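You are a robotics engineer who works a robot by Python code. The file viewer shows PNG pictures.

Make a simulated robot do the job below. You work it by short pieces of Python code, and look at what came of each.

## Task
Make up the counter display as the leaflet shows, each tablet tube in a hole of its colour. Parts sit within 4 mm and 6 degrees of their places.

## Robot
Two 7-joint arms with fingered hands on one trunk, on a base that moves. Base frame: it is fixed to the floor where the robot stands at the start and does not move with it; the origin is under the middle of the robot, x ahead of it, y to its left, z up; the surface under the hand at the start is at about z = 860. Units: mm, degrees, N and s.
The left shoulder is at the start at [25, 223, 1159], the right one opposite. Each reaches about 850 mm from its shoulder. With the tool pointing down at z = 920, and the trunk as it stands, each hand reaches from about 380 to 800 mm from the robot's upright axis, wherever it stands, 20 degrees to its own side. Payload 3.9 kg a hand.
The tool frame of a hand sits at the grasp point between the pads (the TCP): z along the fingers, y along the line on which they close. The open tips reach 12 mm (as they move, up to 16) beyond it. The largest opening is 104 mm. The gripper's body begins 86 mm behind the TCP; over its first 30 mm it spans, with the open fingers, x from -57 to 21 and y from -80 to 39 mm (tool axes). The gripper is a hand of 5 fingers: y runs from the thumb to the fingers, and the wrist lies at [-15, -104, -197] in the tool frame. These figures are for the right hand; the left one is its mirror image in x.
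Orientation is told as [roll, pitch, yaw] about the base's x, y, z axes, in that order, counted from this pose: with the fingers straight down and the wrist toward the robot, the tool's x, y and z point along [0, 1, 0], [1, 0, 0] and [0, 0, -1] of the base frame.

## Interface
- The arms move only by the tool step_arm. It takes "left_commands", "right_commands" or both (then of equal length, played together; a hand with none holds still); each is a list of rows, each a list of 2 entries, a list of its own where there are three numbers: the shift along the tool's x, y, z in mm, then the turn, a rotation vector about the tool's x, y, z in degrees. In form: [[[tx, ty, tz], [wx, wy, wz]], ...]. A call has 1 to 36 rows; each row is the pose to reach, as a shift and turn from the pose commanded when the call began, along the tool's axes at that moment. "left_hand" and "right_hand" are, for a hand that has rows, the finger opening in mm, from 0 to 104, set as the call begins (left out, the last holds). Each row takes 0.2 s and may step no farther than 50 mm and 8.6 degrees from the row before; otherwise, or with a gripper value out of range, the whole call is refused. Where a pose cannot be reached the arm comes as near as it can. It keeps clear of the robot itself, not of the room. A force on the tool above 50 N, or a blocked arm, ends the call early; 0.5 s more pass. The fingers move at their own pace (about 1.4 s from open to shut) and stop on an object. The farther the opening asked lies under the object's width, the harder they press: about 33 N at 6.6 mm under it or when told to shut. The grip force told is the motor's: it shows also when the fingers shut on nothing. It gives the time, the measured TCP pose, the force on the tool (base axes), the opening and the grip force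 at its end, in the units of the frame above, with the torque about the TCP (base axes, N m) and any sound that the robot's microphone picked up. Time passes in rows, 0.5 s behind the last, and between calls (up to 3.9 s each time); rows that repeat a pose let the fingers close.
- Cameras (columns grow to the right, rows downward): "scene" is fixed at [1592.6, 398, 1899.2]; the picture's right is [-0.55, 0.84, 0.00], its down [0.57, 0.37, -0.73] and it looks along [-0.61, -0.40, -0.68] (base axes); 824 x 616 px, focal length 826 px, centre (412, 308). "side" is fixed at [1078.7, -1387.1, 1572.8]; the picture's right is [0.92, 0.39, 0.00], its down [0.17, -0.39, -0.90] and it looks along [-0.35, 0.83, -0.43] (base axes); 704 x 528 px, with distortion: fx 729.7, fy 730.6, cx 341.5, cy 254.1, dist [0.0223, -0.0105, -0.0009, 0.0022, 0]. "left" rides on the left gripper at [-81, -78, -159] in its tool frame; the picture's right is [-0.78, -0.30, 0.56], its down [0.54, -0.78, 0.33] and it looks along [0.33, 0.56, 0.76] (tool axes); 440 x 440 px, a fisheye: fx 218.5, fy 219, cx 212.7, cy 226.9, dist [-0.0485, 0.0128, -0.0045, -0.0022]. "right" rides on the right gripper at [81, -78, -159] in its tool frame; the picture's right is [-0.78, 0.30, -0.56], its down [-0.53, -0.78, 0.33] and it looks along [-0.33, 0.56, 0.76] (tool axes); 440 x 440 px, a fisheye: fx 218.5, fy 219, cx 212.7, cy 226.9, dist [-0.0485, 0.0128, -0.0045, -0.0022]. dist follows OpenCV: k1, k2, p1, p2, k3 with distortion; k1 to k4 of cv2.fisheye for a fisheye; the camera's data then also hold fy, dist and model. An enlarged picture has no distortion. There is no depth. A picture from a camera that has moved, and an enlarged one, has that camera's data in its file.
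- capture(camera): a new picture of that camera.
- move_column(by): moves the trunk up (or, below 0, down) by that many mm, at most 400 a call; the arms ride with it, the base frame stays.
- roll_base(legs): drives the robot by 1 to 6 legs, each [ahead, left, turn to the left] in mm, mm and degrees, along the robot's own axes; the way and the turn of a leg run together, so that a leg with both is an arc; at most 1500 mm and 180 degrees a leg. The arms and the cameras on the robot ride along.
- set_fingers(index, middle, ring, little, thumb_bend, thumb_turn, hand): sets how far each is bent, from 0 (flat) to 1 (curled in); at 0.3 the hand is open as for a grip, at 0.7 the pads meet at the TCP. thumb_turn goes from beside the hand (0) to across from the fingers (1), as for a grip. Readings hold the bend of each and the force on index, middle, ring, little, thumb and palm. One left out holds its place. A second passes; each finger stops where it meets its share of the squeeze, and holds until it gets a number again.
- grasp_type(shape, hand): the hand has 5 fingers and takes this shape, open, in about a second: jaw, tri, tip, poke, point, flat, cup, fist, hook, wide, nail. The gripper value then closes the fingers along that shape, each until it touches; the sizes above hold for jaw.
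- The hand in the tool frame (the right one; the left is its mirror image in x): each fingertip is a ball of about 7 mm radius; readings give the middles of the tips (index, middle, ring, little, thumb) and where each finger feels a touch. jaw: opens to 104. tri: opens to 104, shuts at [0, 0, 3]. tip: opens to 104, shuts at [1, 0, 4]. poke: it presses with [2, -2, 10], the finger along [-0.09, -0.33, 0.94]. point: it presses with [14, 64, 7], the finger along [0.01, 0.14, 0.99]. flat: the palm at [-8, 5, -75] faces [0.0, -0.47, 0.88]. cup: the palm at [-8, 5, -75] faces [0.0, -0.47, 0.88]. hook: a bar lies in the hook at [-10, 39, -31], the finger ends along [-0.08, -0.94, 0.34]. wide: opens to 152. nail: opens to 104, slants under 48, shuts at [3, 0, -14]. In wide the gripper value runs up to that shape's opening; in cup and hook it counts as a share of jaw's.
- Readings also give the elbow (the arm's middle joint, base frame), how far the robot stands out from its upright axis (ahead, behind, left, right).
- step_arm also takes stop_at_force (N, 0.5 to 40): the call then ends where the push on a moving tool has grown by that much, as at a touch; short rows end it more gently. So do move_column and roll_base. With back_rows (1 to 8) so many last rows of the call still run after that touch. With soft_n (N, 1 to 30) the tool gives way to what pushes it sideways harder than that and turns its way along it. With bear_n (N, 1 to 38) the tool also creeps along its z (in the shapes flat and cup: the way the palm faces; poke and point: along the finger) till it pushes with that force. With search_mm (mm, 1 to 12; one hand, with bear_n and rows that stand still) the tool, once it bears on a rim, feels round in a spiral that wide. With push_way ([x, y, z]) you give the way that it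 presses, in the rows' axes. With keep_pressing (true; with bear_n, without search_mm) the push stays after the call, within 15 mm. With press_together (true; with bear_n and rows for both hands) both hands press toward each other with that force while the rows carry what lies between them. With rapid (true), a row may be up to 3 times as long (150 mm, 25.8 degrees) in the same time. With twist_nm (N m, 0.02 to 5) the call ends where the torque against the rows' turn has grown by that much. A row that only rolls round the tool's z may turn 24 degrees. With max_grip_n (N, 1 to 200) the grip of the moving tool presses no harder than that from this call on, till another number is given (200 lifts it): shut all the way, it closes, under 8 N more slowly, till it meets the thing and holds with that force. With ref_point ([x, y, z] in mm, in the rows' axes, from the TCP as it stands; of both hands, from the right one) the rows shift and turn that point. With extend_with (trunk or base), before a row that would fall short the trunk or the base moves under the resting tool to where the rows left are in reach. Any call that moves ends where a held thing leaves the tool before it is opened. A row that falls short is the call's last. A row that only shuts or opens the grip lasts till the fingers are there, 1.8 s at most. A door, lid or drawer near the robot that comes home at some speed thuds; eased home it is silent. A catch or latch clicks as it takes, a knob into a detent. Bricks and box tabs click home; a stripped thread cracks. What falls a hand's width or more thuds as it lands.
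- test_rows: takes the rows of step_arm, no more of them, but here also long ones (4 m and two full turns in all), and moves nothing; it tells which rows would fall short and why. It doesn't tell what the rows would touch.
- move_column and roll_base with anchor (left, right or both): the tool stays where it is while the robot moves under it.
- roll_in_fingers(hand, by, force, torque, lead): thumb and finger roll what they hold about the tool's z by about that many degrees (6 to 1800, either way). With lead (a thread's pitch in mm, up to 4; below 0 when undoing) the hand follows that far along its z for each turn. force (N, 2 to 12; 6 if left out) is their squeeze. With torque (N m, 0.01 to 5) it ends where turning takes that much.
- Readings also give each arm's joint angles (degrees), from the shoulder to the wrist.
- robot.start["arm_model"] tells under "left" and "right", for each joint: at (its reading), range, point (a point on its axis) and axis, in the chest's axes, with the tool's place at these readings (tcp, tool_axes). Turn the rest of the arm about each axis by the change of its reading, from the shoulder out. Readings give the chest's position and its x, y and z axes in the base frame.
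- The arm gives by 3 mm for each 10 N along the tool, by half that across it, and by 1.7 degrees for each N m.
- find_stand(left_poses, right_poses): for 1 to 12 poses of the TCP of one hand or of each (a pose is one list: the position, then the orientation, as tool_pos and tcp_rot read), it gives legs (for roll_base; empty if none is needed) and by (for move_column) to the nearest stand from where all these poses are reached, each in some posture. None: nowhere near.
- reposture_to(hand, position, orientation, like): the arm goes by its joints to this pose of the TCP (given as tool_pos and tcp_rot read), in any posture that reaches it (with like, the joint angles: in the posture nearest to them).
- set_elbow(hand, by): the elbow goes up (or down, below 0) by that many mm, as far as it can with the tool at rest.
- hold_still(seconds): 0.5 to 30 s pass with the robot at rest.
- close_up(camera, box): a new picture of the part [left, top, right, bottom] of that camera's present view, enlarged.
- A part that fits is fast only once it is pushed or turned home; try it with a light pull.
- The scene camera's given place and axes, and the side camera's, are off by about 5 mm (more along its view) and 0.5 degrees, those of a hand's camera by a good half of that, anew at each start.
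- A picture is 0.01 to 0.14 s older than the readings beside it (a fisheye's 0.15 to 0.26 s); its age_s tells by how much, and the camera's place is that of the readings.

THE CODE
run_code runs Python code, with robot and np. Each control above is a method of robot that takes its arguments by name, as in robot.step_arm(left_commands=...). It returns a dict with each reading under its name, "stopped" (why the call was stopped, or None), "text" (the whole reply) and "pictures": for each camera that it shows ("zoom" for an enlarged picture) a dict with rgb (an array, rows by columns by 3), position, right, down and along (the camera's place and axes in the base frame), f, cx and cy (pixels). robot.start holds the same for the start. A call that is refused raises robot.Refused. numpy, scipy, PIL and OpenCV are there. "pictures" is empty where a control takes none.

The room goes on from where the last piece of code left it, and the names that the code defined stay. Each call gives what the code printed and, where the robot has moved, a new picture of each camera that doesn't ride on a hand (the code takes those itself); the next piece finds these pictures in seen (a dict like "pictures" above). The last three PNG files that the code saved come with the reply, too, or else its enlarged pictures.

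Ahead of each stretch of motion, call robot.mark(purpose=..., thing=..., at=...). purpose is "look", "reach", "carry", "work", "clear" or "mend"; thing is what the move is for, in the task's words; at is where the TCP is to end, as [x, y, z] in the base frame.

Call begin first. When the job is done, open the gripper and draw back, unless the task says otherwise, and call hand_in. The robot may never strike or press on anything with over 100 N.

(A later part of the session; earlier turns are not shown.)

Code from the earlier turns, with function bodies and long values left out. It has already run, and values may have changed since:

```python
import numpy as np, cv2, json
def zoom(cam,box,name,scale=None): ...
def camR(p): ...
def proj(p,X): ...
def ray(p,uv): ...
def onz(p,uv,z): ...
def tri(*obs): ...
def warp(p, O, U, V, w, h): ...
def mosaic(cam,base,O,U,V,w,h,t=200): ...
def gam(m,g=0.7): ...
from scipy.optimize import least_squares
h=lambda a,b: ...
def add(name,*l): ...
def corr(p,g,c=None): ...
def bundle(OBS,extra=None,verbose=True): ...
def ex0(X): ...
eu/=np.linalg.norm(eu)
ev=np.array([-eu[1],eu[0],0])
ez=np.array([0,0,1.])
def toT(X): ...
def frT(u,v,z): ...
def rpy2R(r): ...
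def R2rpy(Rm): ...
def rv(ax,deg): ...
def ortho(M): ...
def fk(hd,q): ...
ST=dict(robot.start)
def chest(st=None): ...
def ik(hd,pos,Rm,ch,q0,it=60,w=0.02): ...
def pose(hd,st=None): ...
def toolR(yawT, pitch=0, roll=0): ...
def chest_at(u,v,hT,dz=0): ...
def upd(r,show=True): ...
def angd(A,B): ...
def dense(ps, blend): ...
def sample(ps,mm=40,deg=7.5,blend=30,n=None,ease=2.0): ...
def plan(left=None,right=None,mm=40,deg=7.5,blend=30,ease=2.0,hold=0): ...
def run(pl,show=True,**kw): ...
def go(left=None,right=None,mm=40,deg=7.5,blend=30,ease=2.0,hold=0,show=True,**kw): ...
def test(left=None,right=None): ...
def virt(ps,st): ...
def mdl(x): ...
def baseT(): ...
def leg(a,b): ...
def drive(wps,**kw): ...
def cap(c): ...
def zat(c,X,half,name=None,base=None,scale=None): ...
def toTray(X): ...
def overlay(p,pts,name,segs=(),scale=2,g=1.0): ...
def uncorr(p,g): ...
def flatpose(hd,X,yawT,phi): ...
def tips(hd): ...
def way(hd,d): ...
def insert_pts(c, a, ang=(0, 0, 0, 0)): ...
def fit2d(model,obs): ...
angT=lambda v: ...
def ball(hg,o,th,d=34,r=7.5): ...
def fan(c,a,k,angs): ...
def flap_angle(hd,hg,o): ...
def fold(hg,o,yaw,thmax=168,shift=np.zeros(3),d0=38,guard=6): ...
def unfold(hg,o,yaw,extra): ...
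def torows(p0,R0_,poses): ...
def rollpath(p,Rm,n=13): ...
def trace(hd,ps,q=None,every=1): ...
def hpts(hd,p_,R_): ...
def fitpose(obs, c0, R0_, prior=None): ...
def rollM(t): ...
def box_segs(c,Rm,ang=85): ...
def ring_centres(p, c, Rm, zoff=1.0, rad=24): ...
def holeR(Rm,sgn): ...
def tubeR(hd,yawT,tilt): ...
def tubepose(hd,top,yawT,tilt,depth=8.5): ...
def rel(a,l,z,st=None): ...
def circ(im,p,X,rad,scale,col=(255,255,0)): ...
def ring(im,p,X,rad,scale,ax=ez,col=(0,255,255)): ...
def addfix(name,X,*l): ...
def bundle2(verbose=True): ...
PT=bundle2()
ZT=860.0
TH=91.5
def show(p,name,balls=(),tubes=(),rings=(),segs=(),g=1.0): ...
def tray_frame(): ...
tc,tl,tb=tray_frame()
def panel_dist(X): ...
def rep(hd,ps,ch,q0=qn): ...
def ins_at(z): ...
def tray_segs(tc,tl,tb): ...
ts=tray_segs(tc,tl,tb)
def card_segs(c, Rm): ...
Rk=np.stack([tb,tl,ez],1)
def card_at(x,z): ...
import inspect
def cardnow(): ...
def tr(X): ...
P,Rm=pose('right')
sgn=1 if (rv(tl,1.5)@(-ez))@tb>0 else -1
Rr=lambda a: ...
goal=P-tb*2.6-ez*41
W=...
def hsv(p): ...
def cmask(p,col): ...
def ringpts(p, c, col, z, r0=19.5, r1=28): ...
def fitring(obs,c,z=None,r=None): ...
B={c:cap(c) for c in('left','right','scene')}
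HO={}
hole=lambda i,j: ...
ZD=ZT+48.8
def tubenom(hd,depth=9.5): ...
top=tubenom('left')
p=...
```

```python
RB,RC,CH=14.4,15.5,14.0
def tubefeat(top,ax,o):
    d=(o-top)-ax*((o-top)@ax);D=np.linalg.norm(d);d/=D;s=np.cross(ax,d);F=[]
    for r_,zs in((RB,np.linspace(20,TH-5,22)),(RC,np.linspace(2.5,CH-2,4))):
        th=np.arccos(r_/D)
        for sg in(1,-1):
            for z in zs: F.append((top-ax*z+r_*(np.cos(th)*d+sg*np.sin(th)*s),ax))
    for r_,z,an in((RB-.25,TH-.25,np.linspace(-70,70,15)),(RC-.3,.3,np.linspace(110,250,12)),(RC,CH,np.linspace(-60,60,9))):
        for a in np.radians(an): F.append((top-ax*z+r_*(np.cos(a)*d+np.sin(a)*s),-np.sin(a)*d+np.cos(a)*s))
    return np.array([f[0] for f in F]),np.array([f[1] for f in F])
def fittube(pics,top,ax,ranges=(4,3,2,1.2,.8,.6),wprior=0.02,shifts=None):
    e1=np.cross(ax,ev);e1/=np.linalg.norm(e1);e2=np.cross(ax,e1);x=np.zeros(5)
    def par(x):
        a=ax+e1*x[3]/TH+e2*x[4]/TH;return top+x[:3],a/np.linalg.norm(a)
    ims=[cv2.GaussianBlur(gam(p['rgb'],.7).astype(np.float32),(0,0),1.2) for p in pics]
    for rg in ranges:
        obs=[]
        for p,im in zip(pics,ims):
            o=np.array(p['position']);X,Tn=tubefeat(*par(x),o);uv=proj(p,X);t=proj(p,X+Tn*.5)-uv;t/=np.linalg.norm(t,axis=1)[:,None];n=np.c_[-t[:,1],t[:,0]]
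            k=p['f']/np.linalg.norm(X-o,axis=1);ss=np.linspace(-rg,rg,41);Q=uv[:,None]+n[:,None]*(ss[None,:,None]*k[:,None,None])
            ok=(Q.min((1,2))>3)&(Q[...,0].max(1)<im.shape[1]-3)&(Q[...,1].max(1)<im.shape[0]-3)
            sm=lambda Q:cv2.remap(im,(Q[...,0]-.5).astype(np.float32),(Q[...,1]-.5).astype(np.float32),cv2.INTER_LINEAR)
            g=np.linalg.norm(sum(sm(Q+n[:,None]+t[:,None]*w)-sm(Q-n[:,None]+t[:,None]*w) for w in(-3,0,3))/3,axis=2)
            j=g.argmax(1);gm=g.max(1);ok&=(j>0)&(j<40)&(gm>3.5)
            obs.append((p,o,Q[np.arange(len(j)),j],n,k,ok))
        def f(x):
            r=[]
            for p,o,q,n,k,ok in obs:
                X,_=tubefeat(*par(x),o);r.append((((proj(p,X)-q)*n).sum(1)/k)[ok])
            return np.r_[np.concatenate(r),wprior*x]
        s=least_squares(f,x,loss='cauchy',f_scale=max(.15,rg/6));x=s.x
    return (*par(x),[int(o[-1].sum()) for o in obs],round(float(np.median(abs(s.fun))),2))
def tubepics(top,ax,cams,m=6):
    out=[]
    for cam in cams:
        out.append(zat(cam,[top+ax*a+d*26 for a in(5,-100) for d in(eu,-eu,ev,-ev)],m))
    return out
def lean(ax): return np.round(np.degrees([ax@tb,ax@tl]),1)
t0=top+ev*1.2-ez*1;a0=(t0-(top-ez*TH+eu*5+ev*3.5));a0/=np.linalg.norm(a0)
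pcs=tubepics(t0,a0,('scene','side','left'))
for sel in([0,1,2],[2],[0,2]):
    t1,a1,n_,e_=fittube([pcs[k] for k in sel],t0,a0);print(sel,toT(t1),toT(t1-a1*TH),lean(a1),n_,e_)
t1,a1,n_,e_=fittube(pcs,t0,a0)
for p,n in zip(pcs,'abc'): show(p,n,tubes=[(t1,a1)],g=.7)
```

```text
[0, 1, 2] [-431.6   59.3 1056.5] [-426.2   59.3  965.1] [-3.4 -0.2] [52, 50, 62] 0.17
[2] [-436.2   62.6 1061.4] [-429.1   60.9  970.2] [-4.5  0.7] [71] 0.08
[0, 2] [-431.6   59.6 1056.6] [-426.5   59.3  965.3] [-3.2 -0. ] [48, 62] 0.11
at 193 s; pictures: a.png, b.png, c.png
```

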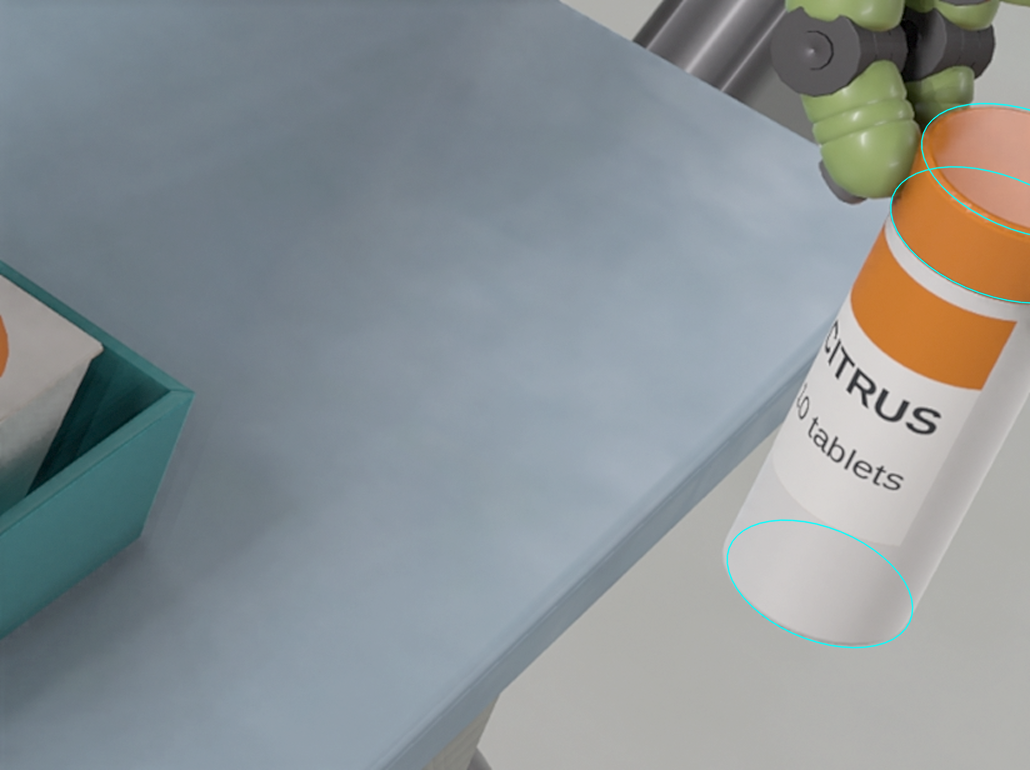

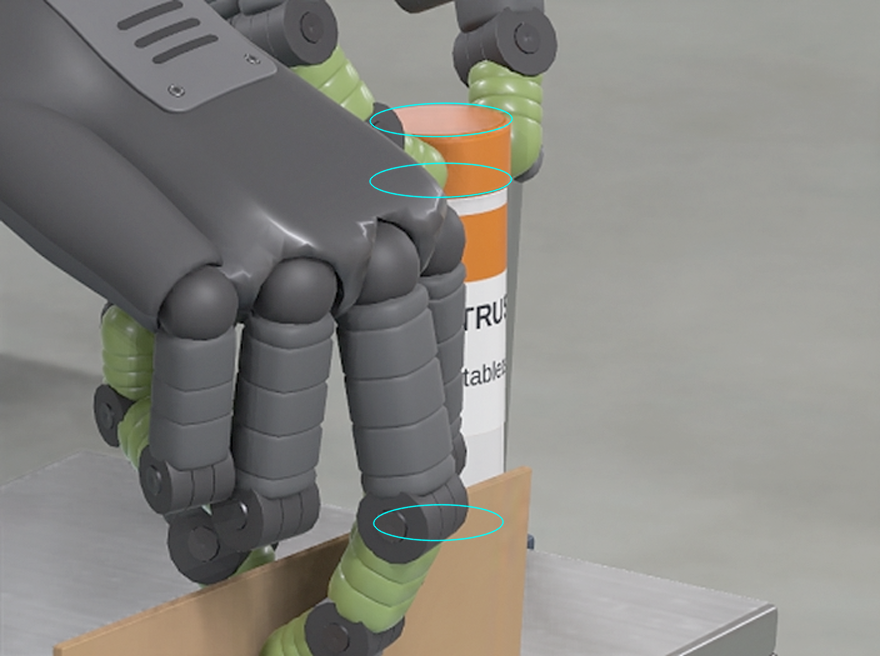

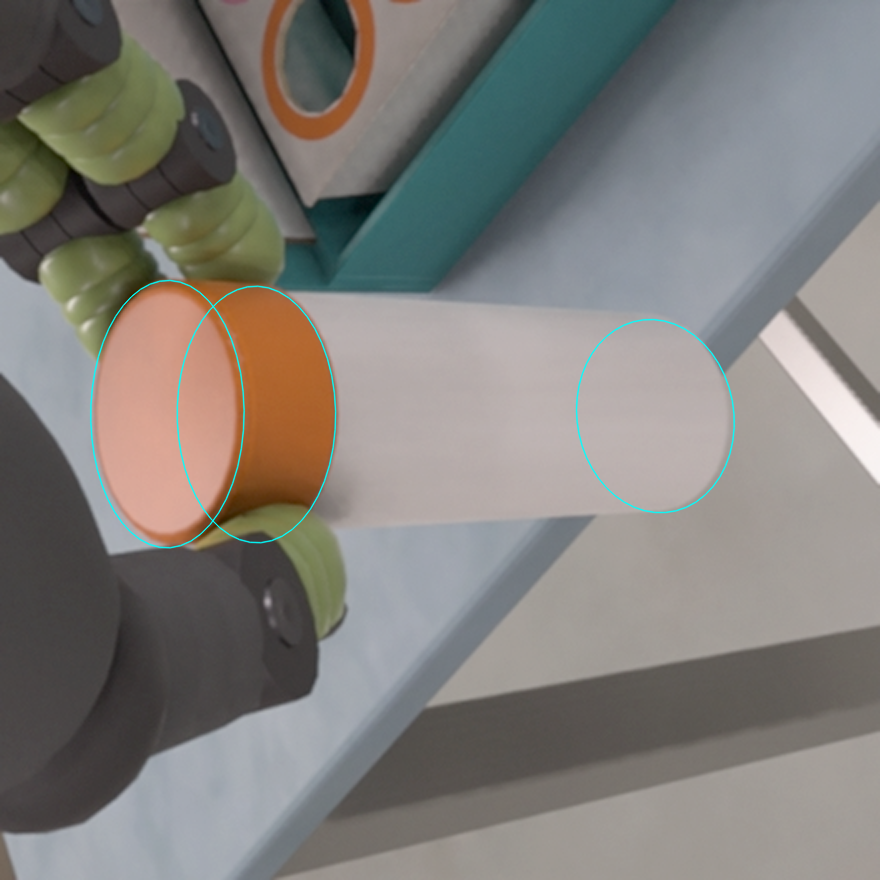

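```python
for RB in(14.4,14.7,14.9,15.0,15.1,15.3):
    t2,a2,n_,e_=fittube([pcs[0],pcs[2]],t1,a1,ranges=(2,1.2,.8,.6));t3,a3,n3,e3=fittube([pcs[2]],t1,a1,ranges=(2,1.2,.8,.6),wprior=.002)
    print(RB,toT(t2),toT(t2-a2*TH),lean(a2),n_,e_,'| left only',toT(t3),toT(t3-a3*TH),n3,e3)
# hole size
p=zat('right',[hole(1,1)+ez*48.8+tb*a+tl*b for a in(-27,27) for b in(-27,27)],3)
X,_,_=fitring([(p,ringpts(p,hole(1,1),1,ZD))],hole(1,1),z=ZD)
show(p,'a',rings=[(X,15.),(X,16.),(X,17.)],g=.6)
```

```text
14.4 [-431.6   59.6 1056.6] [-426.4   59.2  965.3] [-3.3 -0. ] [47, 63] 0.12 | left only [-431.2   59.  1056.2] [-425.6   58.7  964.8] [64] 0.07
14.7 [-431.7   59.5 1056.6] [-426.3   58.6  965.3] [-3.4  0.3] [65, 82] 0.12 | left only [-431.6   59.2 1056.5] [-426.1   58.5  965.1] [83] 0.11
14.9 [-431.7   59.5 1056.6] [-426.5   58.7  965.3] [-3.3  0.3] [63, 78] 0.11 | left only [-430.8   58.5 1055.7] [-425.4   58.   964.4] [83] 0.06
15.0 [-431.7   59.6 1056.6] [-426.8   58.6  965.2] [-3.1  0.4] [63, 70] 0.13 | left only [-430.3   58.1 1055.3] [-425.    57.7  963.9] [82] 0.09
15.1 [-432.3   59.9 1057.2] [-426.    58.5  966. ] [-4.   0.6] [50, 80] 0.22 | left only [-429.8   57.6 1054.7] [-424.5   57.3  963.3] [83] 0.09
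15.3 [-433.    60.7 1057.3] [-425.9   58.2  966.1] [-4.6  1.2] [42, 63] 0.17 | left only [-428.9   56.7 1053.8] [-423.9   56.7  962.5] [85] 0.12
at 193 s; pictures: a.png
```

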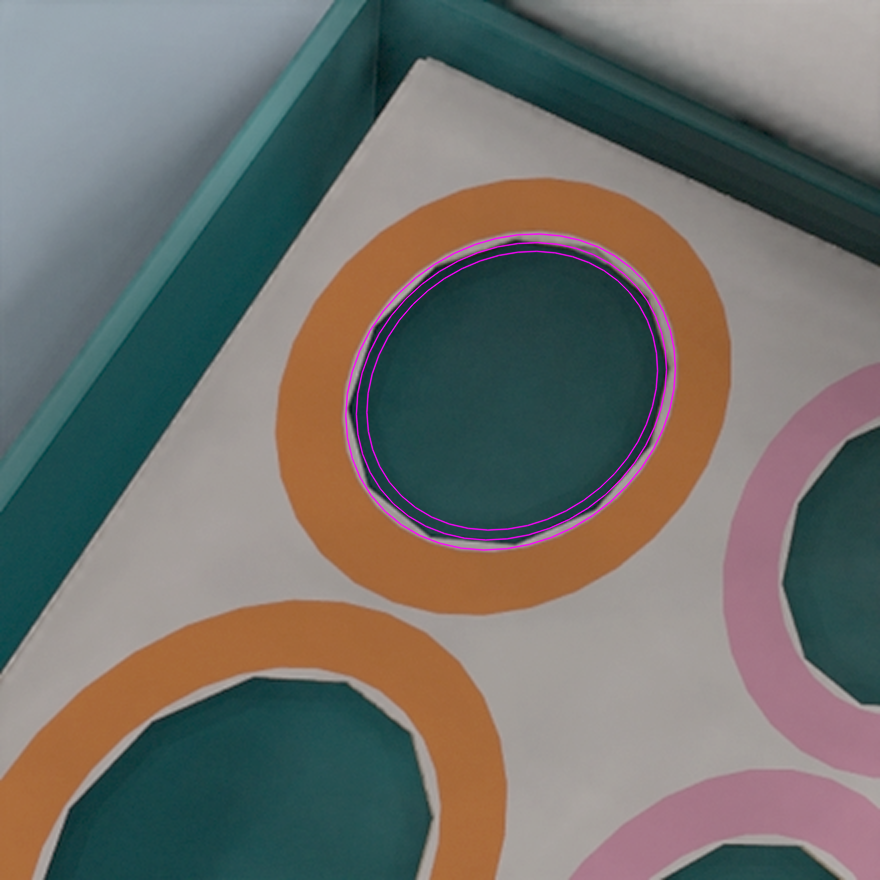

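```python
RB=14.82
t1,a1,n_,e_=fittube([pcs[0],pcs[2]],t1,a1,ranges=(2,1.2,.8,.6))
HELD={}
def sethold(hd,top,ax):
    P,Rm=pose(hd);HELD[hd]=(Rm.T@(top-P),Rm.T@ax);print('held',hd,np.round(HELD[hd][0],1),np.round(HELD[hd][1],3),'lean',lean(ax))
def tubenow(hd):
    P,Rm=pose(hd);return P+Rm@HELD[hd][0],Rm@HELD[hd][1]
def align(a,b):
    c=np.cross(a,b);s=np.linalg.norm(c)
    return np.eye(3) if s<1e-9 else rv(c/s,np.degrees(np.arctan2(s,a@b)))
def place(hd,bot,yawT,tilt):
    Rn=tubeR(hd,yawT,tilt);Rm=align(Rn@HELD[hd][1],ez)@Rn
    return bot+ez*TH-Rm@HELD[hd][0],Rm
sethold('left',t1,a1)
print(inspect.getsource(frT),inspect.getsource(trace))
print(PT.keys(),[toT(v) for v in PT.values()])
Tp=lambda u,v,z:frT(u,v,z) if len(inspect.signature(frT).parameters)>=3 else frT([u,v,z])
P,Rm=pose('right')
g2=tubepose('right',PT['P2'],-15,0,9.5)
WA=[(P+ez*50,Rm),(Tp(-420,-230,1160),toolR(-5,8)),(Tp(-510,-480,1195),toolR(-15,10)),(Tp(-545,-800,1140),toolR(-15,3)),(g2[0]+ez*55,g2[1])]
WB=[(P+ez*50,Rm),(Tp(-490,-250,1125),toolR(-5,0)),(Tp(-555,-420,1130),toolR(-15,0)),(Tp(-560,-790,1100),toolR(-15,0)),(g2[0]+ez*55,g2[1])]
for W in(WA,WB):
    test(right=W+[g2])
    rep('right',[(str(k),w) for k,w in enumerate(W+[g2])],chest_at(*baseT()),np.array(ST['right_joint angles']))
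L1=place('left',hole(1,1)+ez*56,-105,25);L2=place('left',hole(1,1)+ez*2,-105,25)
test(left=[L1,L2])
```

```text
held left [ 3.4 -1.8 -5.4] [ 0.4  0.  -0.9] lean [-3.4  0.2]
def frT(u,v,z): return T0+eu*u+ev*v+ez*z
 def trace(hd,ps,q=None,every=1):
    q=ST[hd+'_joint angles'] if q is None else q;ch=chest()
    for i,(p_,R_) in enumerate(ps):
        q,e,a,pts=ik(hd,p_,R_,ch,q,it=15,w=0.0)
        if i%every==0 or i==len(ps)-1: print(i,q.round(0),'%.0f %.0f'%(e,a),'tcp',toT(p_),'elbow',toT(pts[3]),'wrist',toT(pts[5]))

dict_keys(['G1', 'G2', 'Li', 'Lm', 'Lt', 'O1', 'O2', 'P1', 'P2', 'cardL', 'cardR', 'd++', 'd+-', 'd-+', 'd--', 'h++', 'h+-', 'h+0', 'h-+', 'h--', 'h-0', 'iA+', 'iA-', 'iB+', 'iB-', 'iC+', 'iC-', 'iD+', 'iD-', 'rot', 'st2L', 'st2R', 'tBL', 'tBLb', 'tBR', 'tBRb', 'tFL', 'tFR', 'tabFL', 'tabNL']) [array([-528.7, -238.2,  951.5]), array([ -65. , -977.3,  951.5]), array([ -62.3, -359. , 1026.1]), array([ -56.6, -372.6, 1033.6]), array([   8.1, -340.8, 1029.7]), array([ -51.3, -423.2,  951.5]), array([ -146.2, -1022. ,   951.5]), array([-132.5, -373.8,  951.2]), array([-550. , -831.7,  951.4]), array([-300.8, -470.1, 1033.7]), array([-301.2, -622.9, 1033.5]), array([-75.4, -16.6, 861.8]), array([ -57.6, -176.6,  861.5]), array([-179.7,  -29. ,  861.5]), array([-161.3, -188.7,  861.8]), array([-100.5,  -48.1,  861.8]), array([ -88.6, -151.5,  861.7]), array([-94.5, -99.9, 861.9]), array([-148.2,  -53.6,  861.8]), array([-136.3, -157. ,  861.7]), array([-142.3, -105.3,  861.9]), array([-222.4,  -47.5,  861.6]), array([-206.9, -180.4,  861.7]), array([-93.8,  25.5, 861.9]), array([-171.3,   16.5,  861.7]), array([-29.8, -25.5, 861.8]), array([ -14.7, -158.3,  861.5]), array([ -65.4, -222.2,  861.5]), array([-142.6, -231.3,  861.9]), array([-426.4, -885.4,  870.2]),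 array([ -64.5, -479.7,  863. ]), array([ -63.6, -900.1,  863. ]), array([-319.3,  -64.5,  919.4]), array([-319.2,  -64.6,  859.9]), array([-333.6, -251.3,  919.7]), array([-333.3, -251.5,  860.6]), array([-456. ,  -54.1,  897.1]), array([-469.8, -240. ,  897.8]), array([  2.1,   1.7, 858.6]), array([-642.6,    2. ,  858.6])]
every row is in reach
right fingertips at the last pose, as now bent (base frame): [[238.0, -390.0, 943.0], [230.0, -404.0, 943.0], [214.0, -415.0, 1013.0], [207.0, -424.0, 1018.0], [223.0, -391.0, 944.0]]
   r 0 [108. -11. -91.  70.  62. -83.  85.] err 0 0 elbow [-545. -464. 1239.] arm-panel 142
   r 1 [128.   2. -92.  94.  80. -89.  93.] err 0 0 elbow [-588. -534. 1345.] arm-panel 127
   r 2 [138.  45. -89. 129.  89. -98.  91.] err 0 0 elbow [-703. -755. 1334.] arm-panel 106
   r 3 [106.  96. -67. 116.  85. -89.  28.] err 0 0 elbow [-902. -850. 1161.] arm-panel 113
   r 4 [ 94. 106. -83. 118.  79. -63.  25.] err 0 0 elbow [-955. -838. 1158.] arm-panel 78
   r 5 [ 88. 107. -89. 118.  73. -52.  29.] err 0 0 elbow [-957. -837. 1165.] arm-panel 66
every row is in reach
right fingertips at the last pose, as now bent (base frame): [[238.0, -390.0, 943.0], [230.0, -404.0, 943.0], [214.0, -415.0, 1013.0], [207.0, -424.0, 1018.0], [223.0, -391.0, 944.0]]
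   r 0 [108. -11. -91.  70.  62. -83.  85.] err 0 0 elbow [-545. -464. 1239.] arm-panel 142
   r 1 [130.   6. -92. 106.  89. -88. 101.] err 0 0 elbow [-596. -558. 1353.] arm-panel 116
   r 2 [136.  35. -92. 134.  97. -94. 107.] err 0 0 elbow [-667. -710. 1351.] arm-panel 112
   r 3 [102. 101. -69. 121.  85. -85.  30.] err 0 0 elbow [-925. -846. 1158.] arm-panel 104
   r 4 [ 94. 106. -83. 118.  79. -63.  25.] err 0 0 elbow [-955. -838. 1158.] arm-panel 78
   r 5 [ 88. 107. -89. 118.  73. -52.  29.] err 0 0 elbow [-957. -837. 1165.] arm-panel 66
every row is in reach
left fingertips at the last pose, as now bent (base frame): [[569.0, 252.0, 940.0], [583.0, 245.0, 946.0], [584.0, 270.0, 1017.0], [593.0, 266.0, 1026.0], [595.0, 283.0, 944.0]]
at 193 s; pictures: scene, side
```

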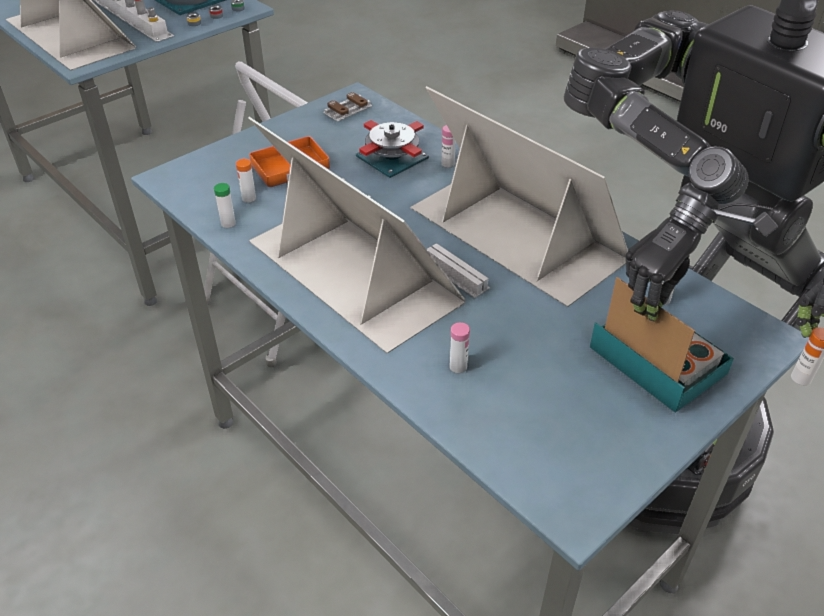

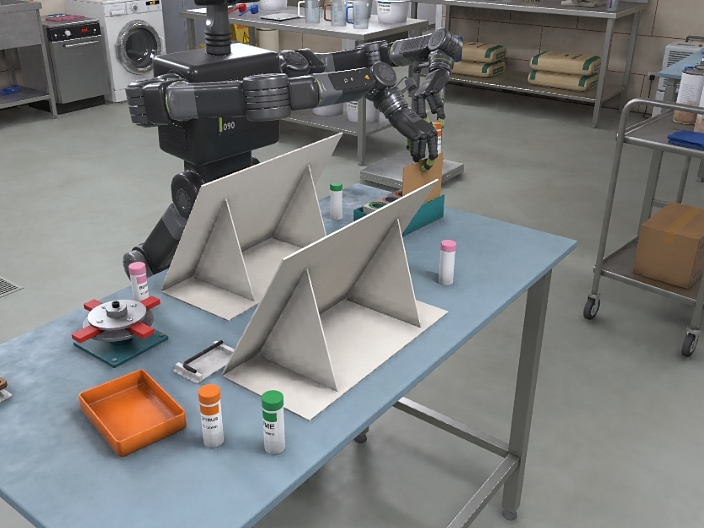

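```python
P,Rm=pose('right')
WB=[(P+ez*55,Rm),(Tp(-490,-250,1125),toolR(-7,0)),(Tp(-555,-420,1135),toolR(-15,0)),(Tp(-560,-800,1105),toolR(-15,0)),(g2[0]+ez*45,g2[1])]
pr=[(P,Rm)]*2+plan(right=WB,mm=45,blend=40)['right']
n=len(pr);print(n)
L0=pose('left');L1=place('left',hole(1,1)+ez*55,-105,25)
pl_=sample([L0,(L1[0]+ez*25+ev*15,L1[1]),L1],40,7.5,30,n-11,2.5)
robot.mark(purpose='clear',thing='header card',at=(P+ez*55).round(1).tolist())
r=run({'right':pr[:5]},show=False,right_hand=58)
robot.mark(purpose='carry',thing='orange tablet tube',at=L1[0].round(1).tolist())
if not r['stopped']:
    base_={'right':pr[4],'left':L0}
    r=upd(robot.step_arm(right_commands=torows(*pr[4],pr[5:]),left_commands=torows(*L0,[L0]*6+pl_)))
def check(hd,i,j,cams=None,name='a',zb=None):
    top,ax=tubenow(hd);b=cap(hd)
    pt=zat(hd,[top+ax*a+d*24 for a in(5,-105) for d in(eu,-eu,ev,-ev)],4,base=b)
    pics=[pt]+(tubepics(top,ax,cams) if cams else [])
    t,a,n_,e_=fittube(pics,top,ax,ranges=(2.5,1.5,1,.7,.5),wprior=.15)
    # holes as this camera sees them
    offs=[]
    for ii in(1,0,-1):
        for jj in(1,-1):
            if (ii,jj) in FULL or abs(ii-i)>1: continue
            c=hole(ii,jj)+ez*48.8
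            try: p=zat(hd,[c+tb*x+tl*y for x in(-27,27) for y in(-27,27)],3,base=b)
            except Exception: continue
            uv=ringpts(p,c,ii,ZD)
            if len(uv)>22:
                X,rr,e=fitring([(p,uv)],c,z=ZD,r=23.3);print('  hole',ii,jj,len(uv),(tr(X)-tr(c))[:2],round(e,2))
                if e<.25: offs.append((X-c,len(uv)*(3 if (ii,jj)==(i,j) else 1)))
    off=np.average([o for o,_ in offs],axis=0,weights=[w for _,w in offs]) if offs else np.zeros(3)
    Hc=hole(i,j)+ez*48.8+off;bot=t-a*TH;err=bot-Hc
    print('tube fit',n_,e_,'moved in hand',np.round([(bot-(top-ax*TH))@d for d in(tb,tl,ez)],1),'lean',lean(a),'| bottom - hole (back,left,up)',np.round([err@tb,err@tl,err@ez],2))
    show(pt,name,tubes=[(t,a)],rings=[(Hc,16.1),(Hc,23.3)],g=.65)
    return t,a,Hc,err
FULL=set()
CK=check('left',1,1)
p=zat('right',[PT['P2']+d*40 for d in(eu,-eu,ev,-ev)]+[PT['P2']-ez*95],10);show(p,'b',tubes=[(PT['P2'],ez)],g=.7)
```

```text
24
t=200.9 stopped=None
 l T[-372.6 -102.6 1000.9] rot[  22.    -0.1 -119.5] F[-0.3 -0.5  0.2] w=24.6 g=6.9 q=[68, 60, -51, 101, 107, -75, -72]
 r T[-548.3 -832.6  991.1] rot[  0.1   0.2 -29.6] F[ 0.  -0.6  0.3] w=57.0 g=0.1 q=[111, 106, -98, 118, 75, -67, 24] 
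 
  hole 1 1 55 [ 0.9 -1.4] 0.07
  hole 1 -1 72 [ 0.9 -1.2] 0.06
  hole 0 1 72 [ 0.8 -1.4] 0.17
  hole 0 -1 72 [ 0.8 -1.4] 0.06
tube fit [85] 0.07 moved in hand [ 1.4 -3.  -0.7] lean [-0.4 -0.1] | bottom - hole (back,left,up) [1.2 0.6 6.2]
at 201 s; pictures: scene, side, a.png, b.png
```

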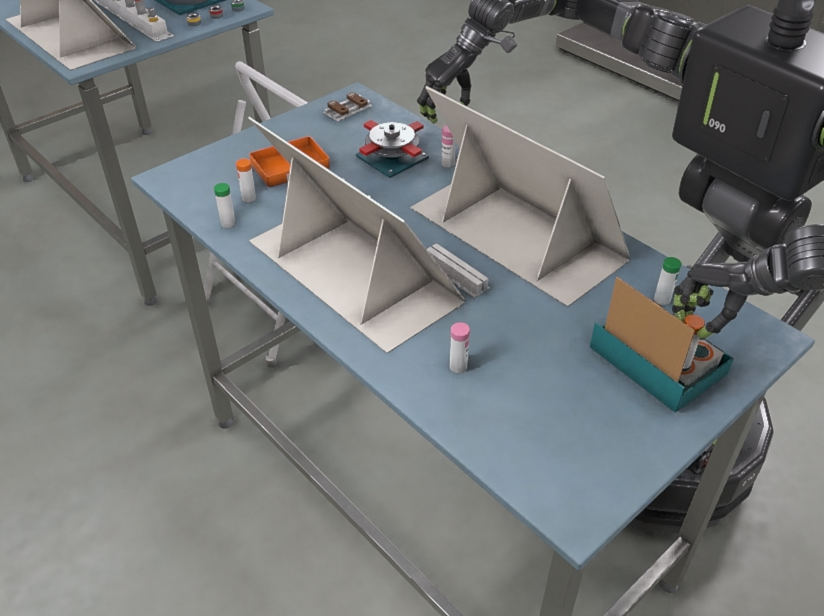

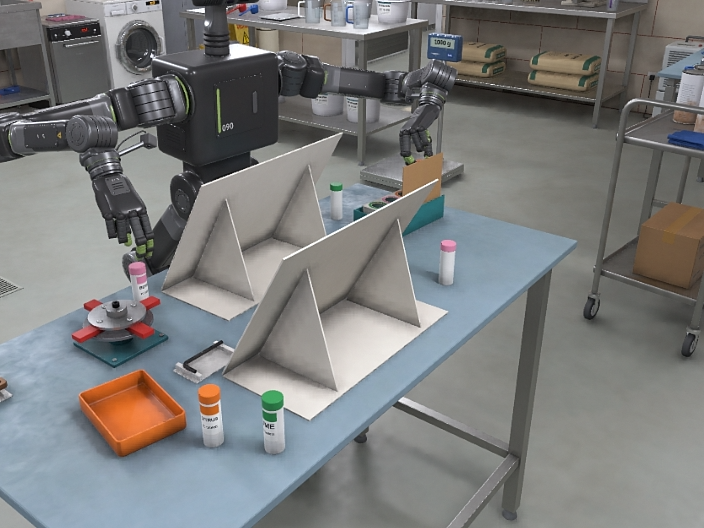

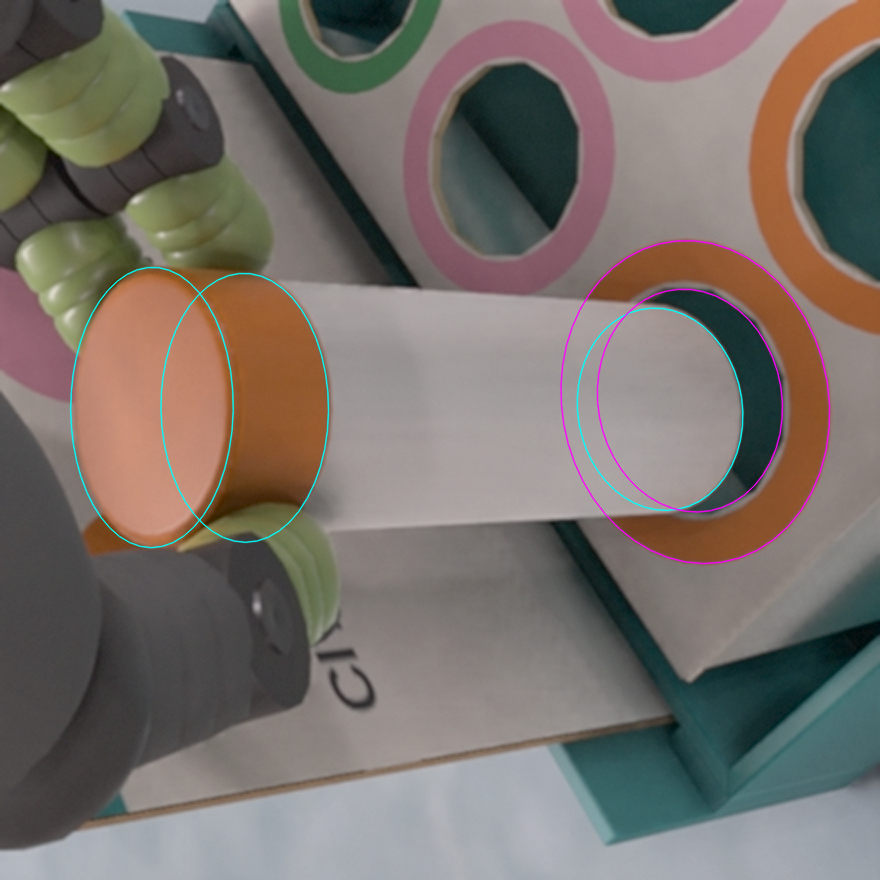

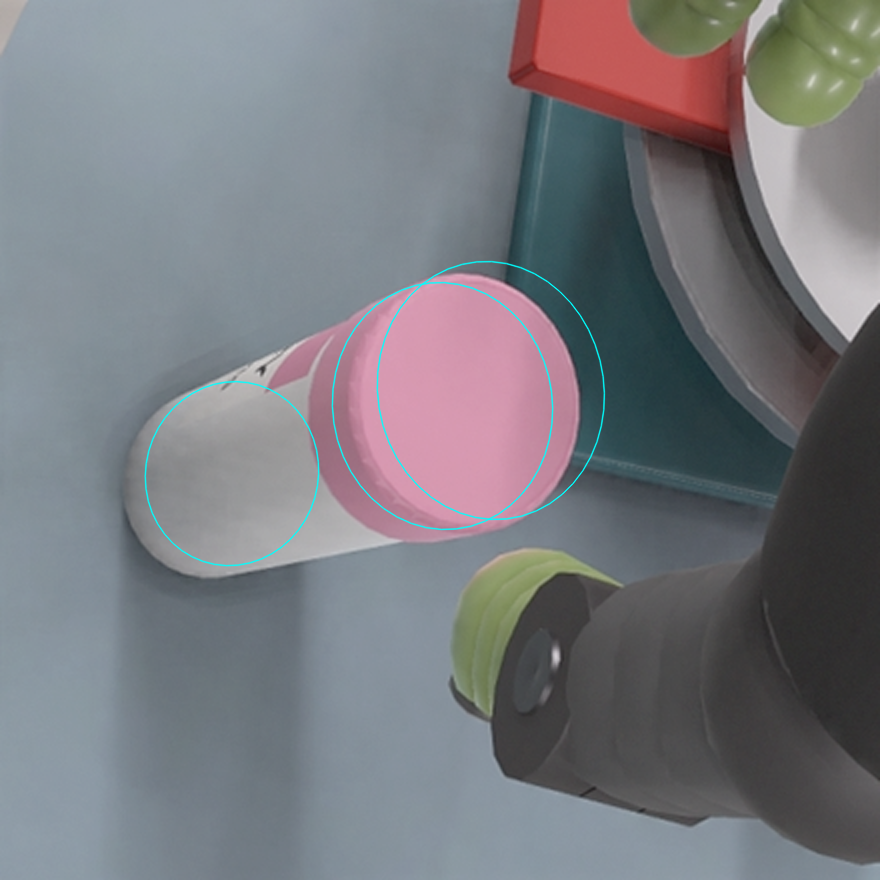

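```python
def locate(hd,name,img='b'):
    top=PT[name].copy();top[2]=ZT+TH
    p=zat(hd,[top+d*30-ez*z for d in(eu,-eu,ev,-ev) for z in(0,95)],8)
    best=None
    for d in([0,0],[3,0],[-3,0],[0,3],[0,-3]):
        t,a,n_,e_=fittube([p],top+eu*d[0]+ev*d[1],ez,ranges=(5,3,2,1.2,.7,.5),wprior=.02)
        if best is None or n_[0]-100*e_>best[0]: best=(n_[0]-100*e_,t,a,n_,e_)
    _,t,a,n_,e_=best;o=np.array(p['position']);m=t-a*TH*.15;X=o+(m-o)*(top[2]-TH*.15-o[2])/(m[2]-o[2]);X[2]=top[2]
    print(name,'fit',toT(t),lean(a),n_,e_,'-> on known height',toT(X),'was',toT(top))
    show(p,img,tubes=[(X,ez)],g=.7);return X
X=locate('right','P2');PT['P2']=X
g2=tubepose('right',X,-15,0,9.5)
P,Rm=pose('left');dl=-tb*0.9-tl*0.8
def down(P,Rm,dl,zs): return [(P+dl-ez*z,Rm) for z in zs]
WL=down(P,Rm,dl,[1,3,5.5,8,12,17,22,27,32,37,42,47,51,54,56])
WR=sample([pose('right'),(g2[0]+ez*25,g2[1]),g2],40,7.5,10,len(WL),2)
robot.mark(purpose='carry',thing='orange tablet tube',at=(P+dl-ez*53).round(1).tolist())
r=run({'left':WL,'right':WR},stop_at_force=2.5)
t,a=tubenow('left');print('bottom',tr(t-a*TH),'hole',tr(hole(1,1)))
show(zat('left',[hole(1,1)+ez*z+d*35 for z in(40,100) for d in(eu,-eu,ev,-ev)],8),'a',g=.65)
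print(toT(g2[0]))
```

```text
P2 fit [-551.9 -829.3  950.9] [ 0.  -0.1] [83] 0.06 -> on known height [-552.  -829.   951.5] was [-550.  -831.7  951.5]
t=204.5 stopped=stopped in row 15 (left hand): the force on the tool changed by as much as was asked; the commanded pose now lies on the row's line, as far along as the tool got
 l T[-371.9 -104.1  948.8] rot[  22.    -0.1 -119.5] F[ 1.2 -0.5  0.3] w=24.8 g=7.0 q=[61, 60, -52, 101, 104, -69, -76]
 r T[-550.  -829.4  947.8] rot[  0.1   0.1 -29.6] F[-0.6 -0.4  0.8] w=57.0 g=0.0 q=[111, 107, -107, 119, 70, -60, 27] 
 
bottom [20.7 51.8  3.6] hole [19.2 50.9  0. ]
[-552.  -829.   945.5]
at 205 s; pictures: scene, side, b.png, a.png
```

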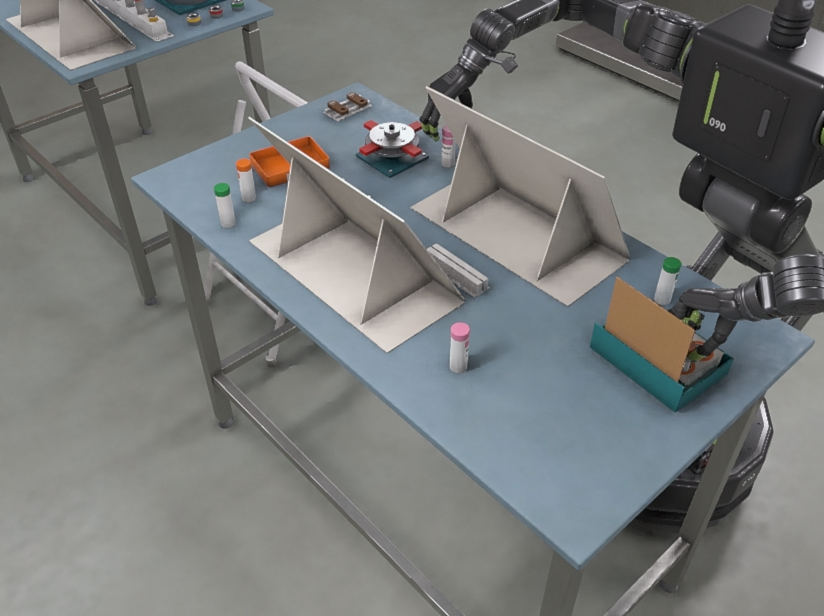

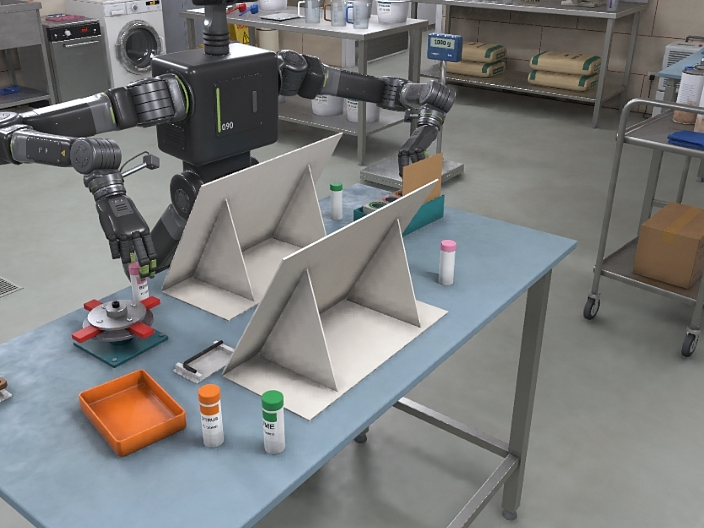

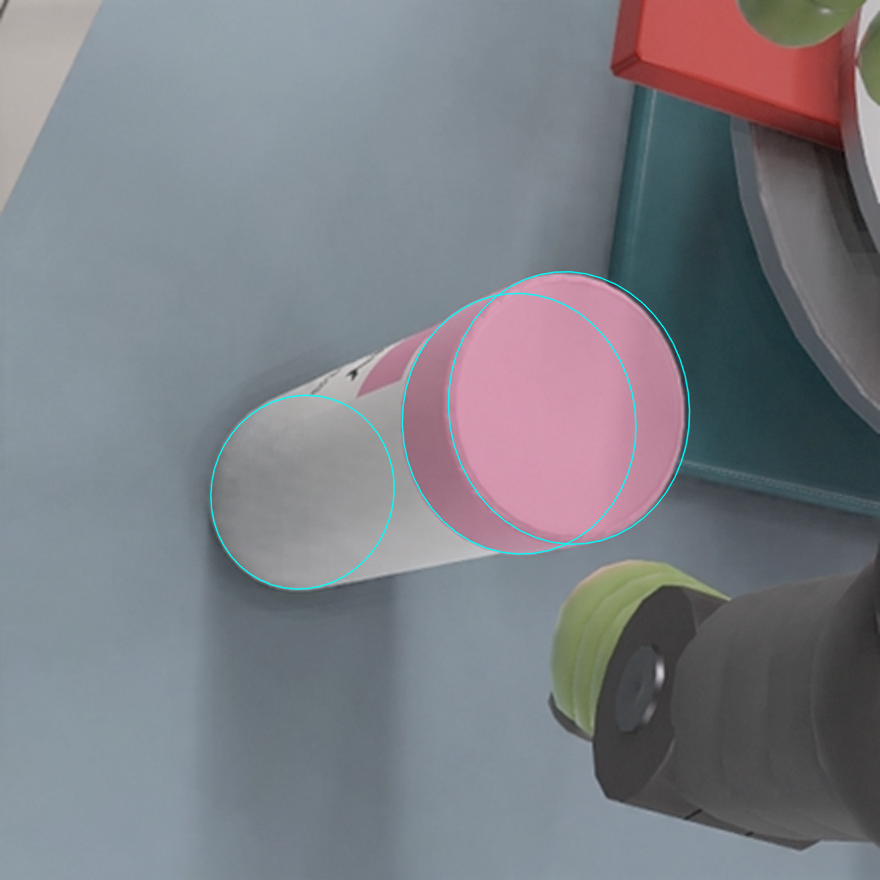

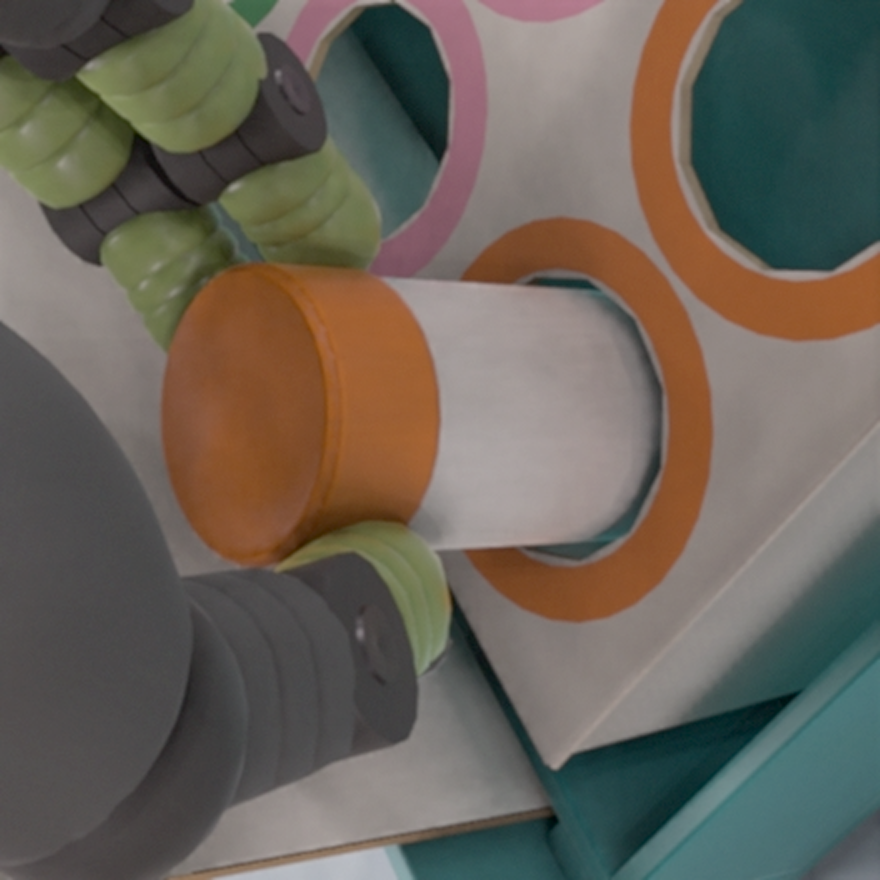

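```python
FULL.add((1,1))
gG=tubepose('left',PT['G1'],-110,25,9.5)
PL,RL=pose('left');PR,RR=pose('right')
WL=[(PL+ez*40,RL),(gG[0]+ez*60+eu*20+ev*20,gG[1]),(gG[0]+ez*40,gG[1])]
t=test(left=WL+[gG])
if 'every row is in reach' in t:
    robot.mark(purpose='reach',thing='pink tablet tube',at=g2[0].round(1).tolist())
    r=run({'left':[(PL,RL)]*4+[(PL+ez*z,RL) for z in(4,14,28)],'right':[g2]*7},left_hand=58,right_hand=10,max_grip_n=7)
    print(ST['right_finger forces'],ST['right_fingertips'])
```

```text
every row is in reach
left fingertips at the last pose, as now bent (base frame): [[379.0, 163.0, 938.0], [393.0, 155.0, 945.0], [393.0, 182.0, 1015.0], [401.0, 178.0, 1024.0], [409.0, 192.0, 942.0]]
t=206.5 stopped=None
 l T[-372.5 -103.8  976.2] rot[  21.9   -0.2 -119.4] F[ 0.5 -0.4  0.5] w=57.8 g=0.1 q=[64, 60, -51, 101, 105, -72, -74]
 r T[-552.8 -827.4  946.6] rot[ -0.1  -0.3 -29.6] F[0.3 0.2 0. ] w=24.1 g=6.6 q=[110, 108, -107, 120, 69, -59, 27] 
 
[2.5, 4.1, 0.0, 0.0, 6.5, 0.1] [[9.1, 17.3, 4.4], [-9.0, 18.2, 3.9], [-24.2, -7.0, -63.1], [-36.0, -7.5, -68.7], [0.7, -21.2, 3.4]]
at 206 s; pictures: scene, side
```

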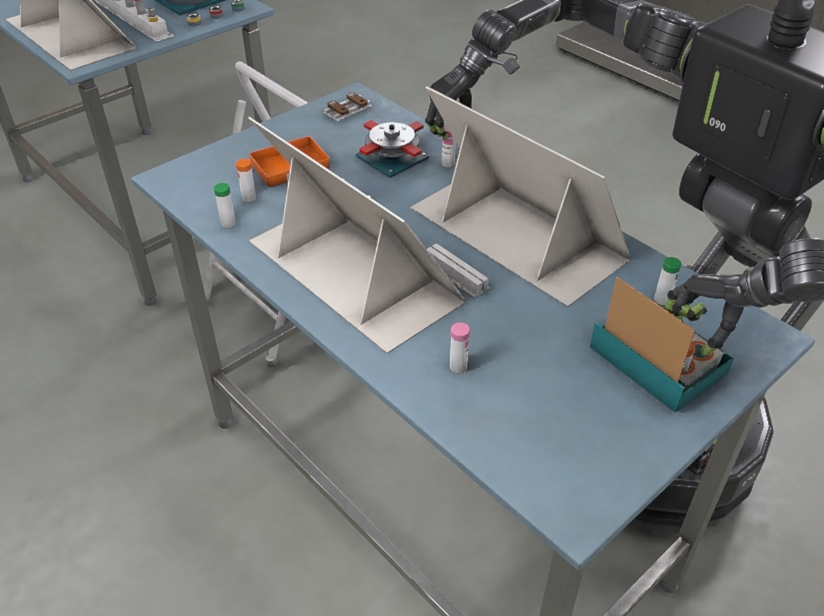

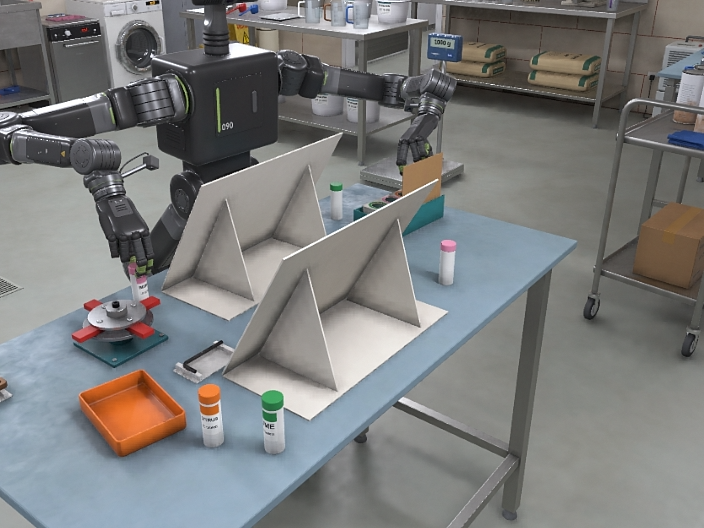

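```python
PL,RL=pose('left');PR,RR=pose('right')
sethold('right',PT['P2'],ez)
WL=[(PL+ez*20,RL),(gG[0]+ez*58+eu*15+ev*15,gG[1]),(gG[0]+ez*32,gG[1])]
WR=[(PR+ez*90,RR),(Tp(-562,-770,1115),toolR(-15))]
robot.mark(purpose='reach',thing='green tablet tube',at=gG[0].round(1).tolist())
r=go(left=WL,right=WR,mm=35)
X=locate('left','G1','a')
top,ax=tubenow('right');pcs=tubepics(top,ax,('right','scene','side'))
t,a,n_,e_=fittube(pcs,top,ax);print(n_,e_,toT(t),toT(top));sethold('right',t,a)
show(pcs[0],'b',tubes=[(t,a)],g=.7);show(pcs[2],'c',tubes=[(t,a)],g=.7)
```

```text
held right [-1.4  1.2 -4.9] [-0.  0. -1.] lean [0. 0.]
t=208.7 stopped=None
 l T[-532.6 -238.   977.2] rot[  24.9    0.2 -124.7] F[-0.7  0.1 -0.2] w=57.8 g=0.0 q=[64, 56, -57, 138, 85, -64, -38]
 r T[-562.1 -770.5 1114.8] rot[ -0.3   0.3 -29.5] F[ 0.6 -0.2 -0.2] w=24.0 g=6.7 q=[119, 97, -81, 123, 84, -91, 34] 
 
G1 fit [-530.2 -241.1  951.2] [ 0.2 -0.1] [85] 0.05 -> on known height [-530.5 -240.8  951.5] was [-528.7 -238.2  951.5]
[47, 77, 72] 0.12 [-561.6 -773.8 1119.9] [-561.2 -772.1 1119.7]
held right [-3.1  1.2 -5.1] [ 0. -0. -1.] lean [-0.   0.9]
at 209 s; pictures: scene, side, a.png, b.png, c.png
```

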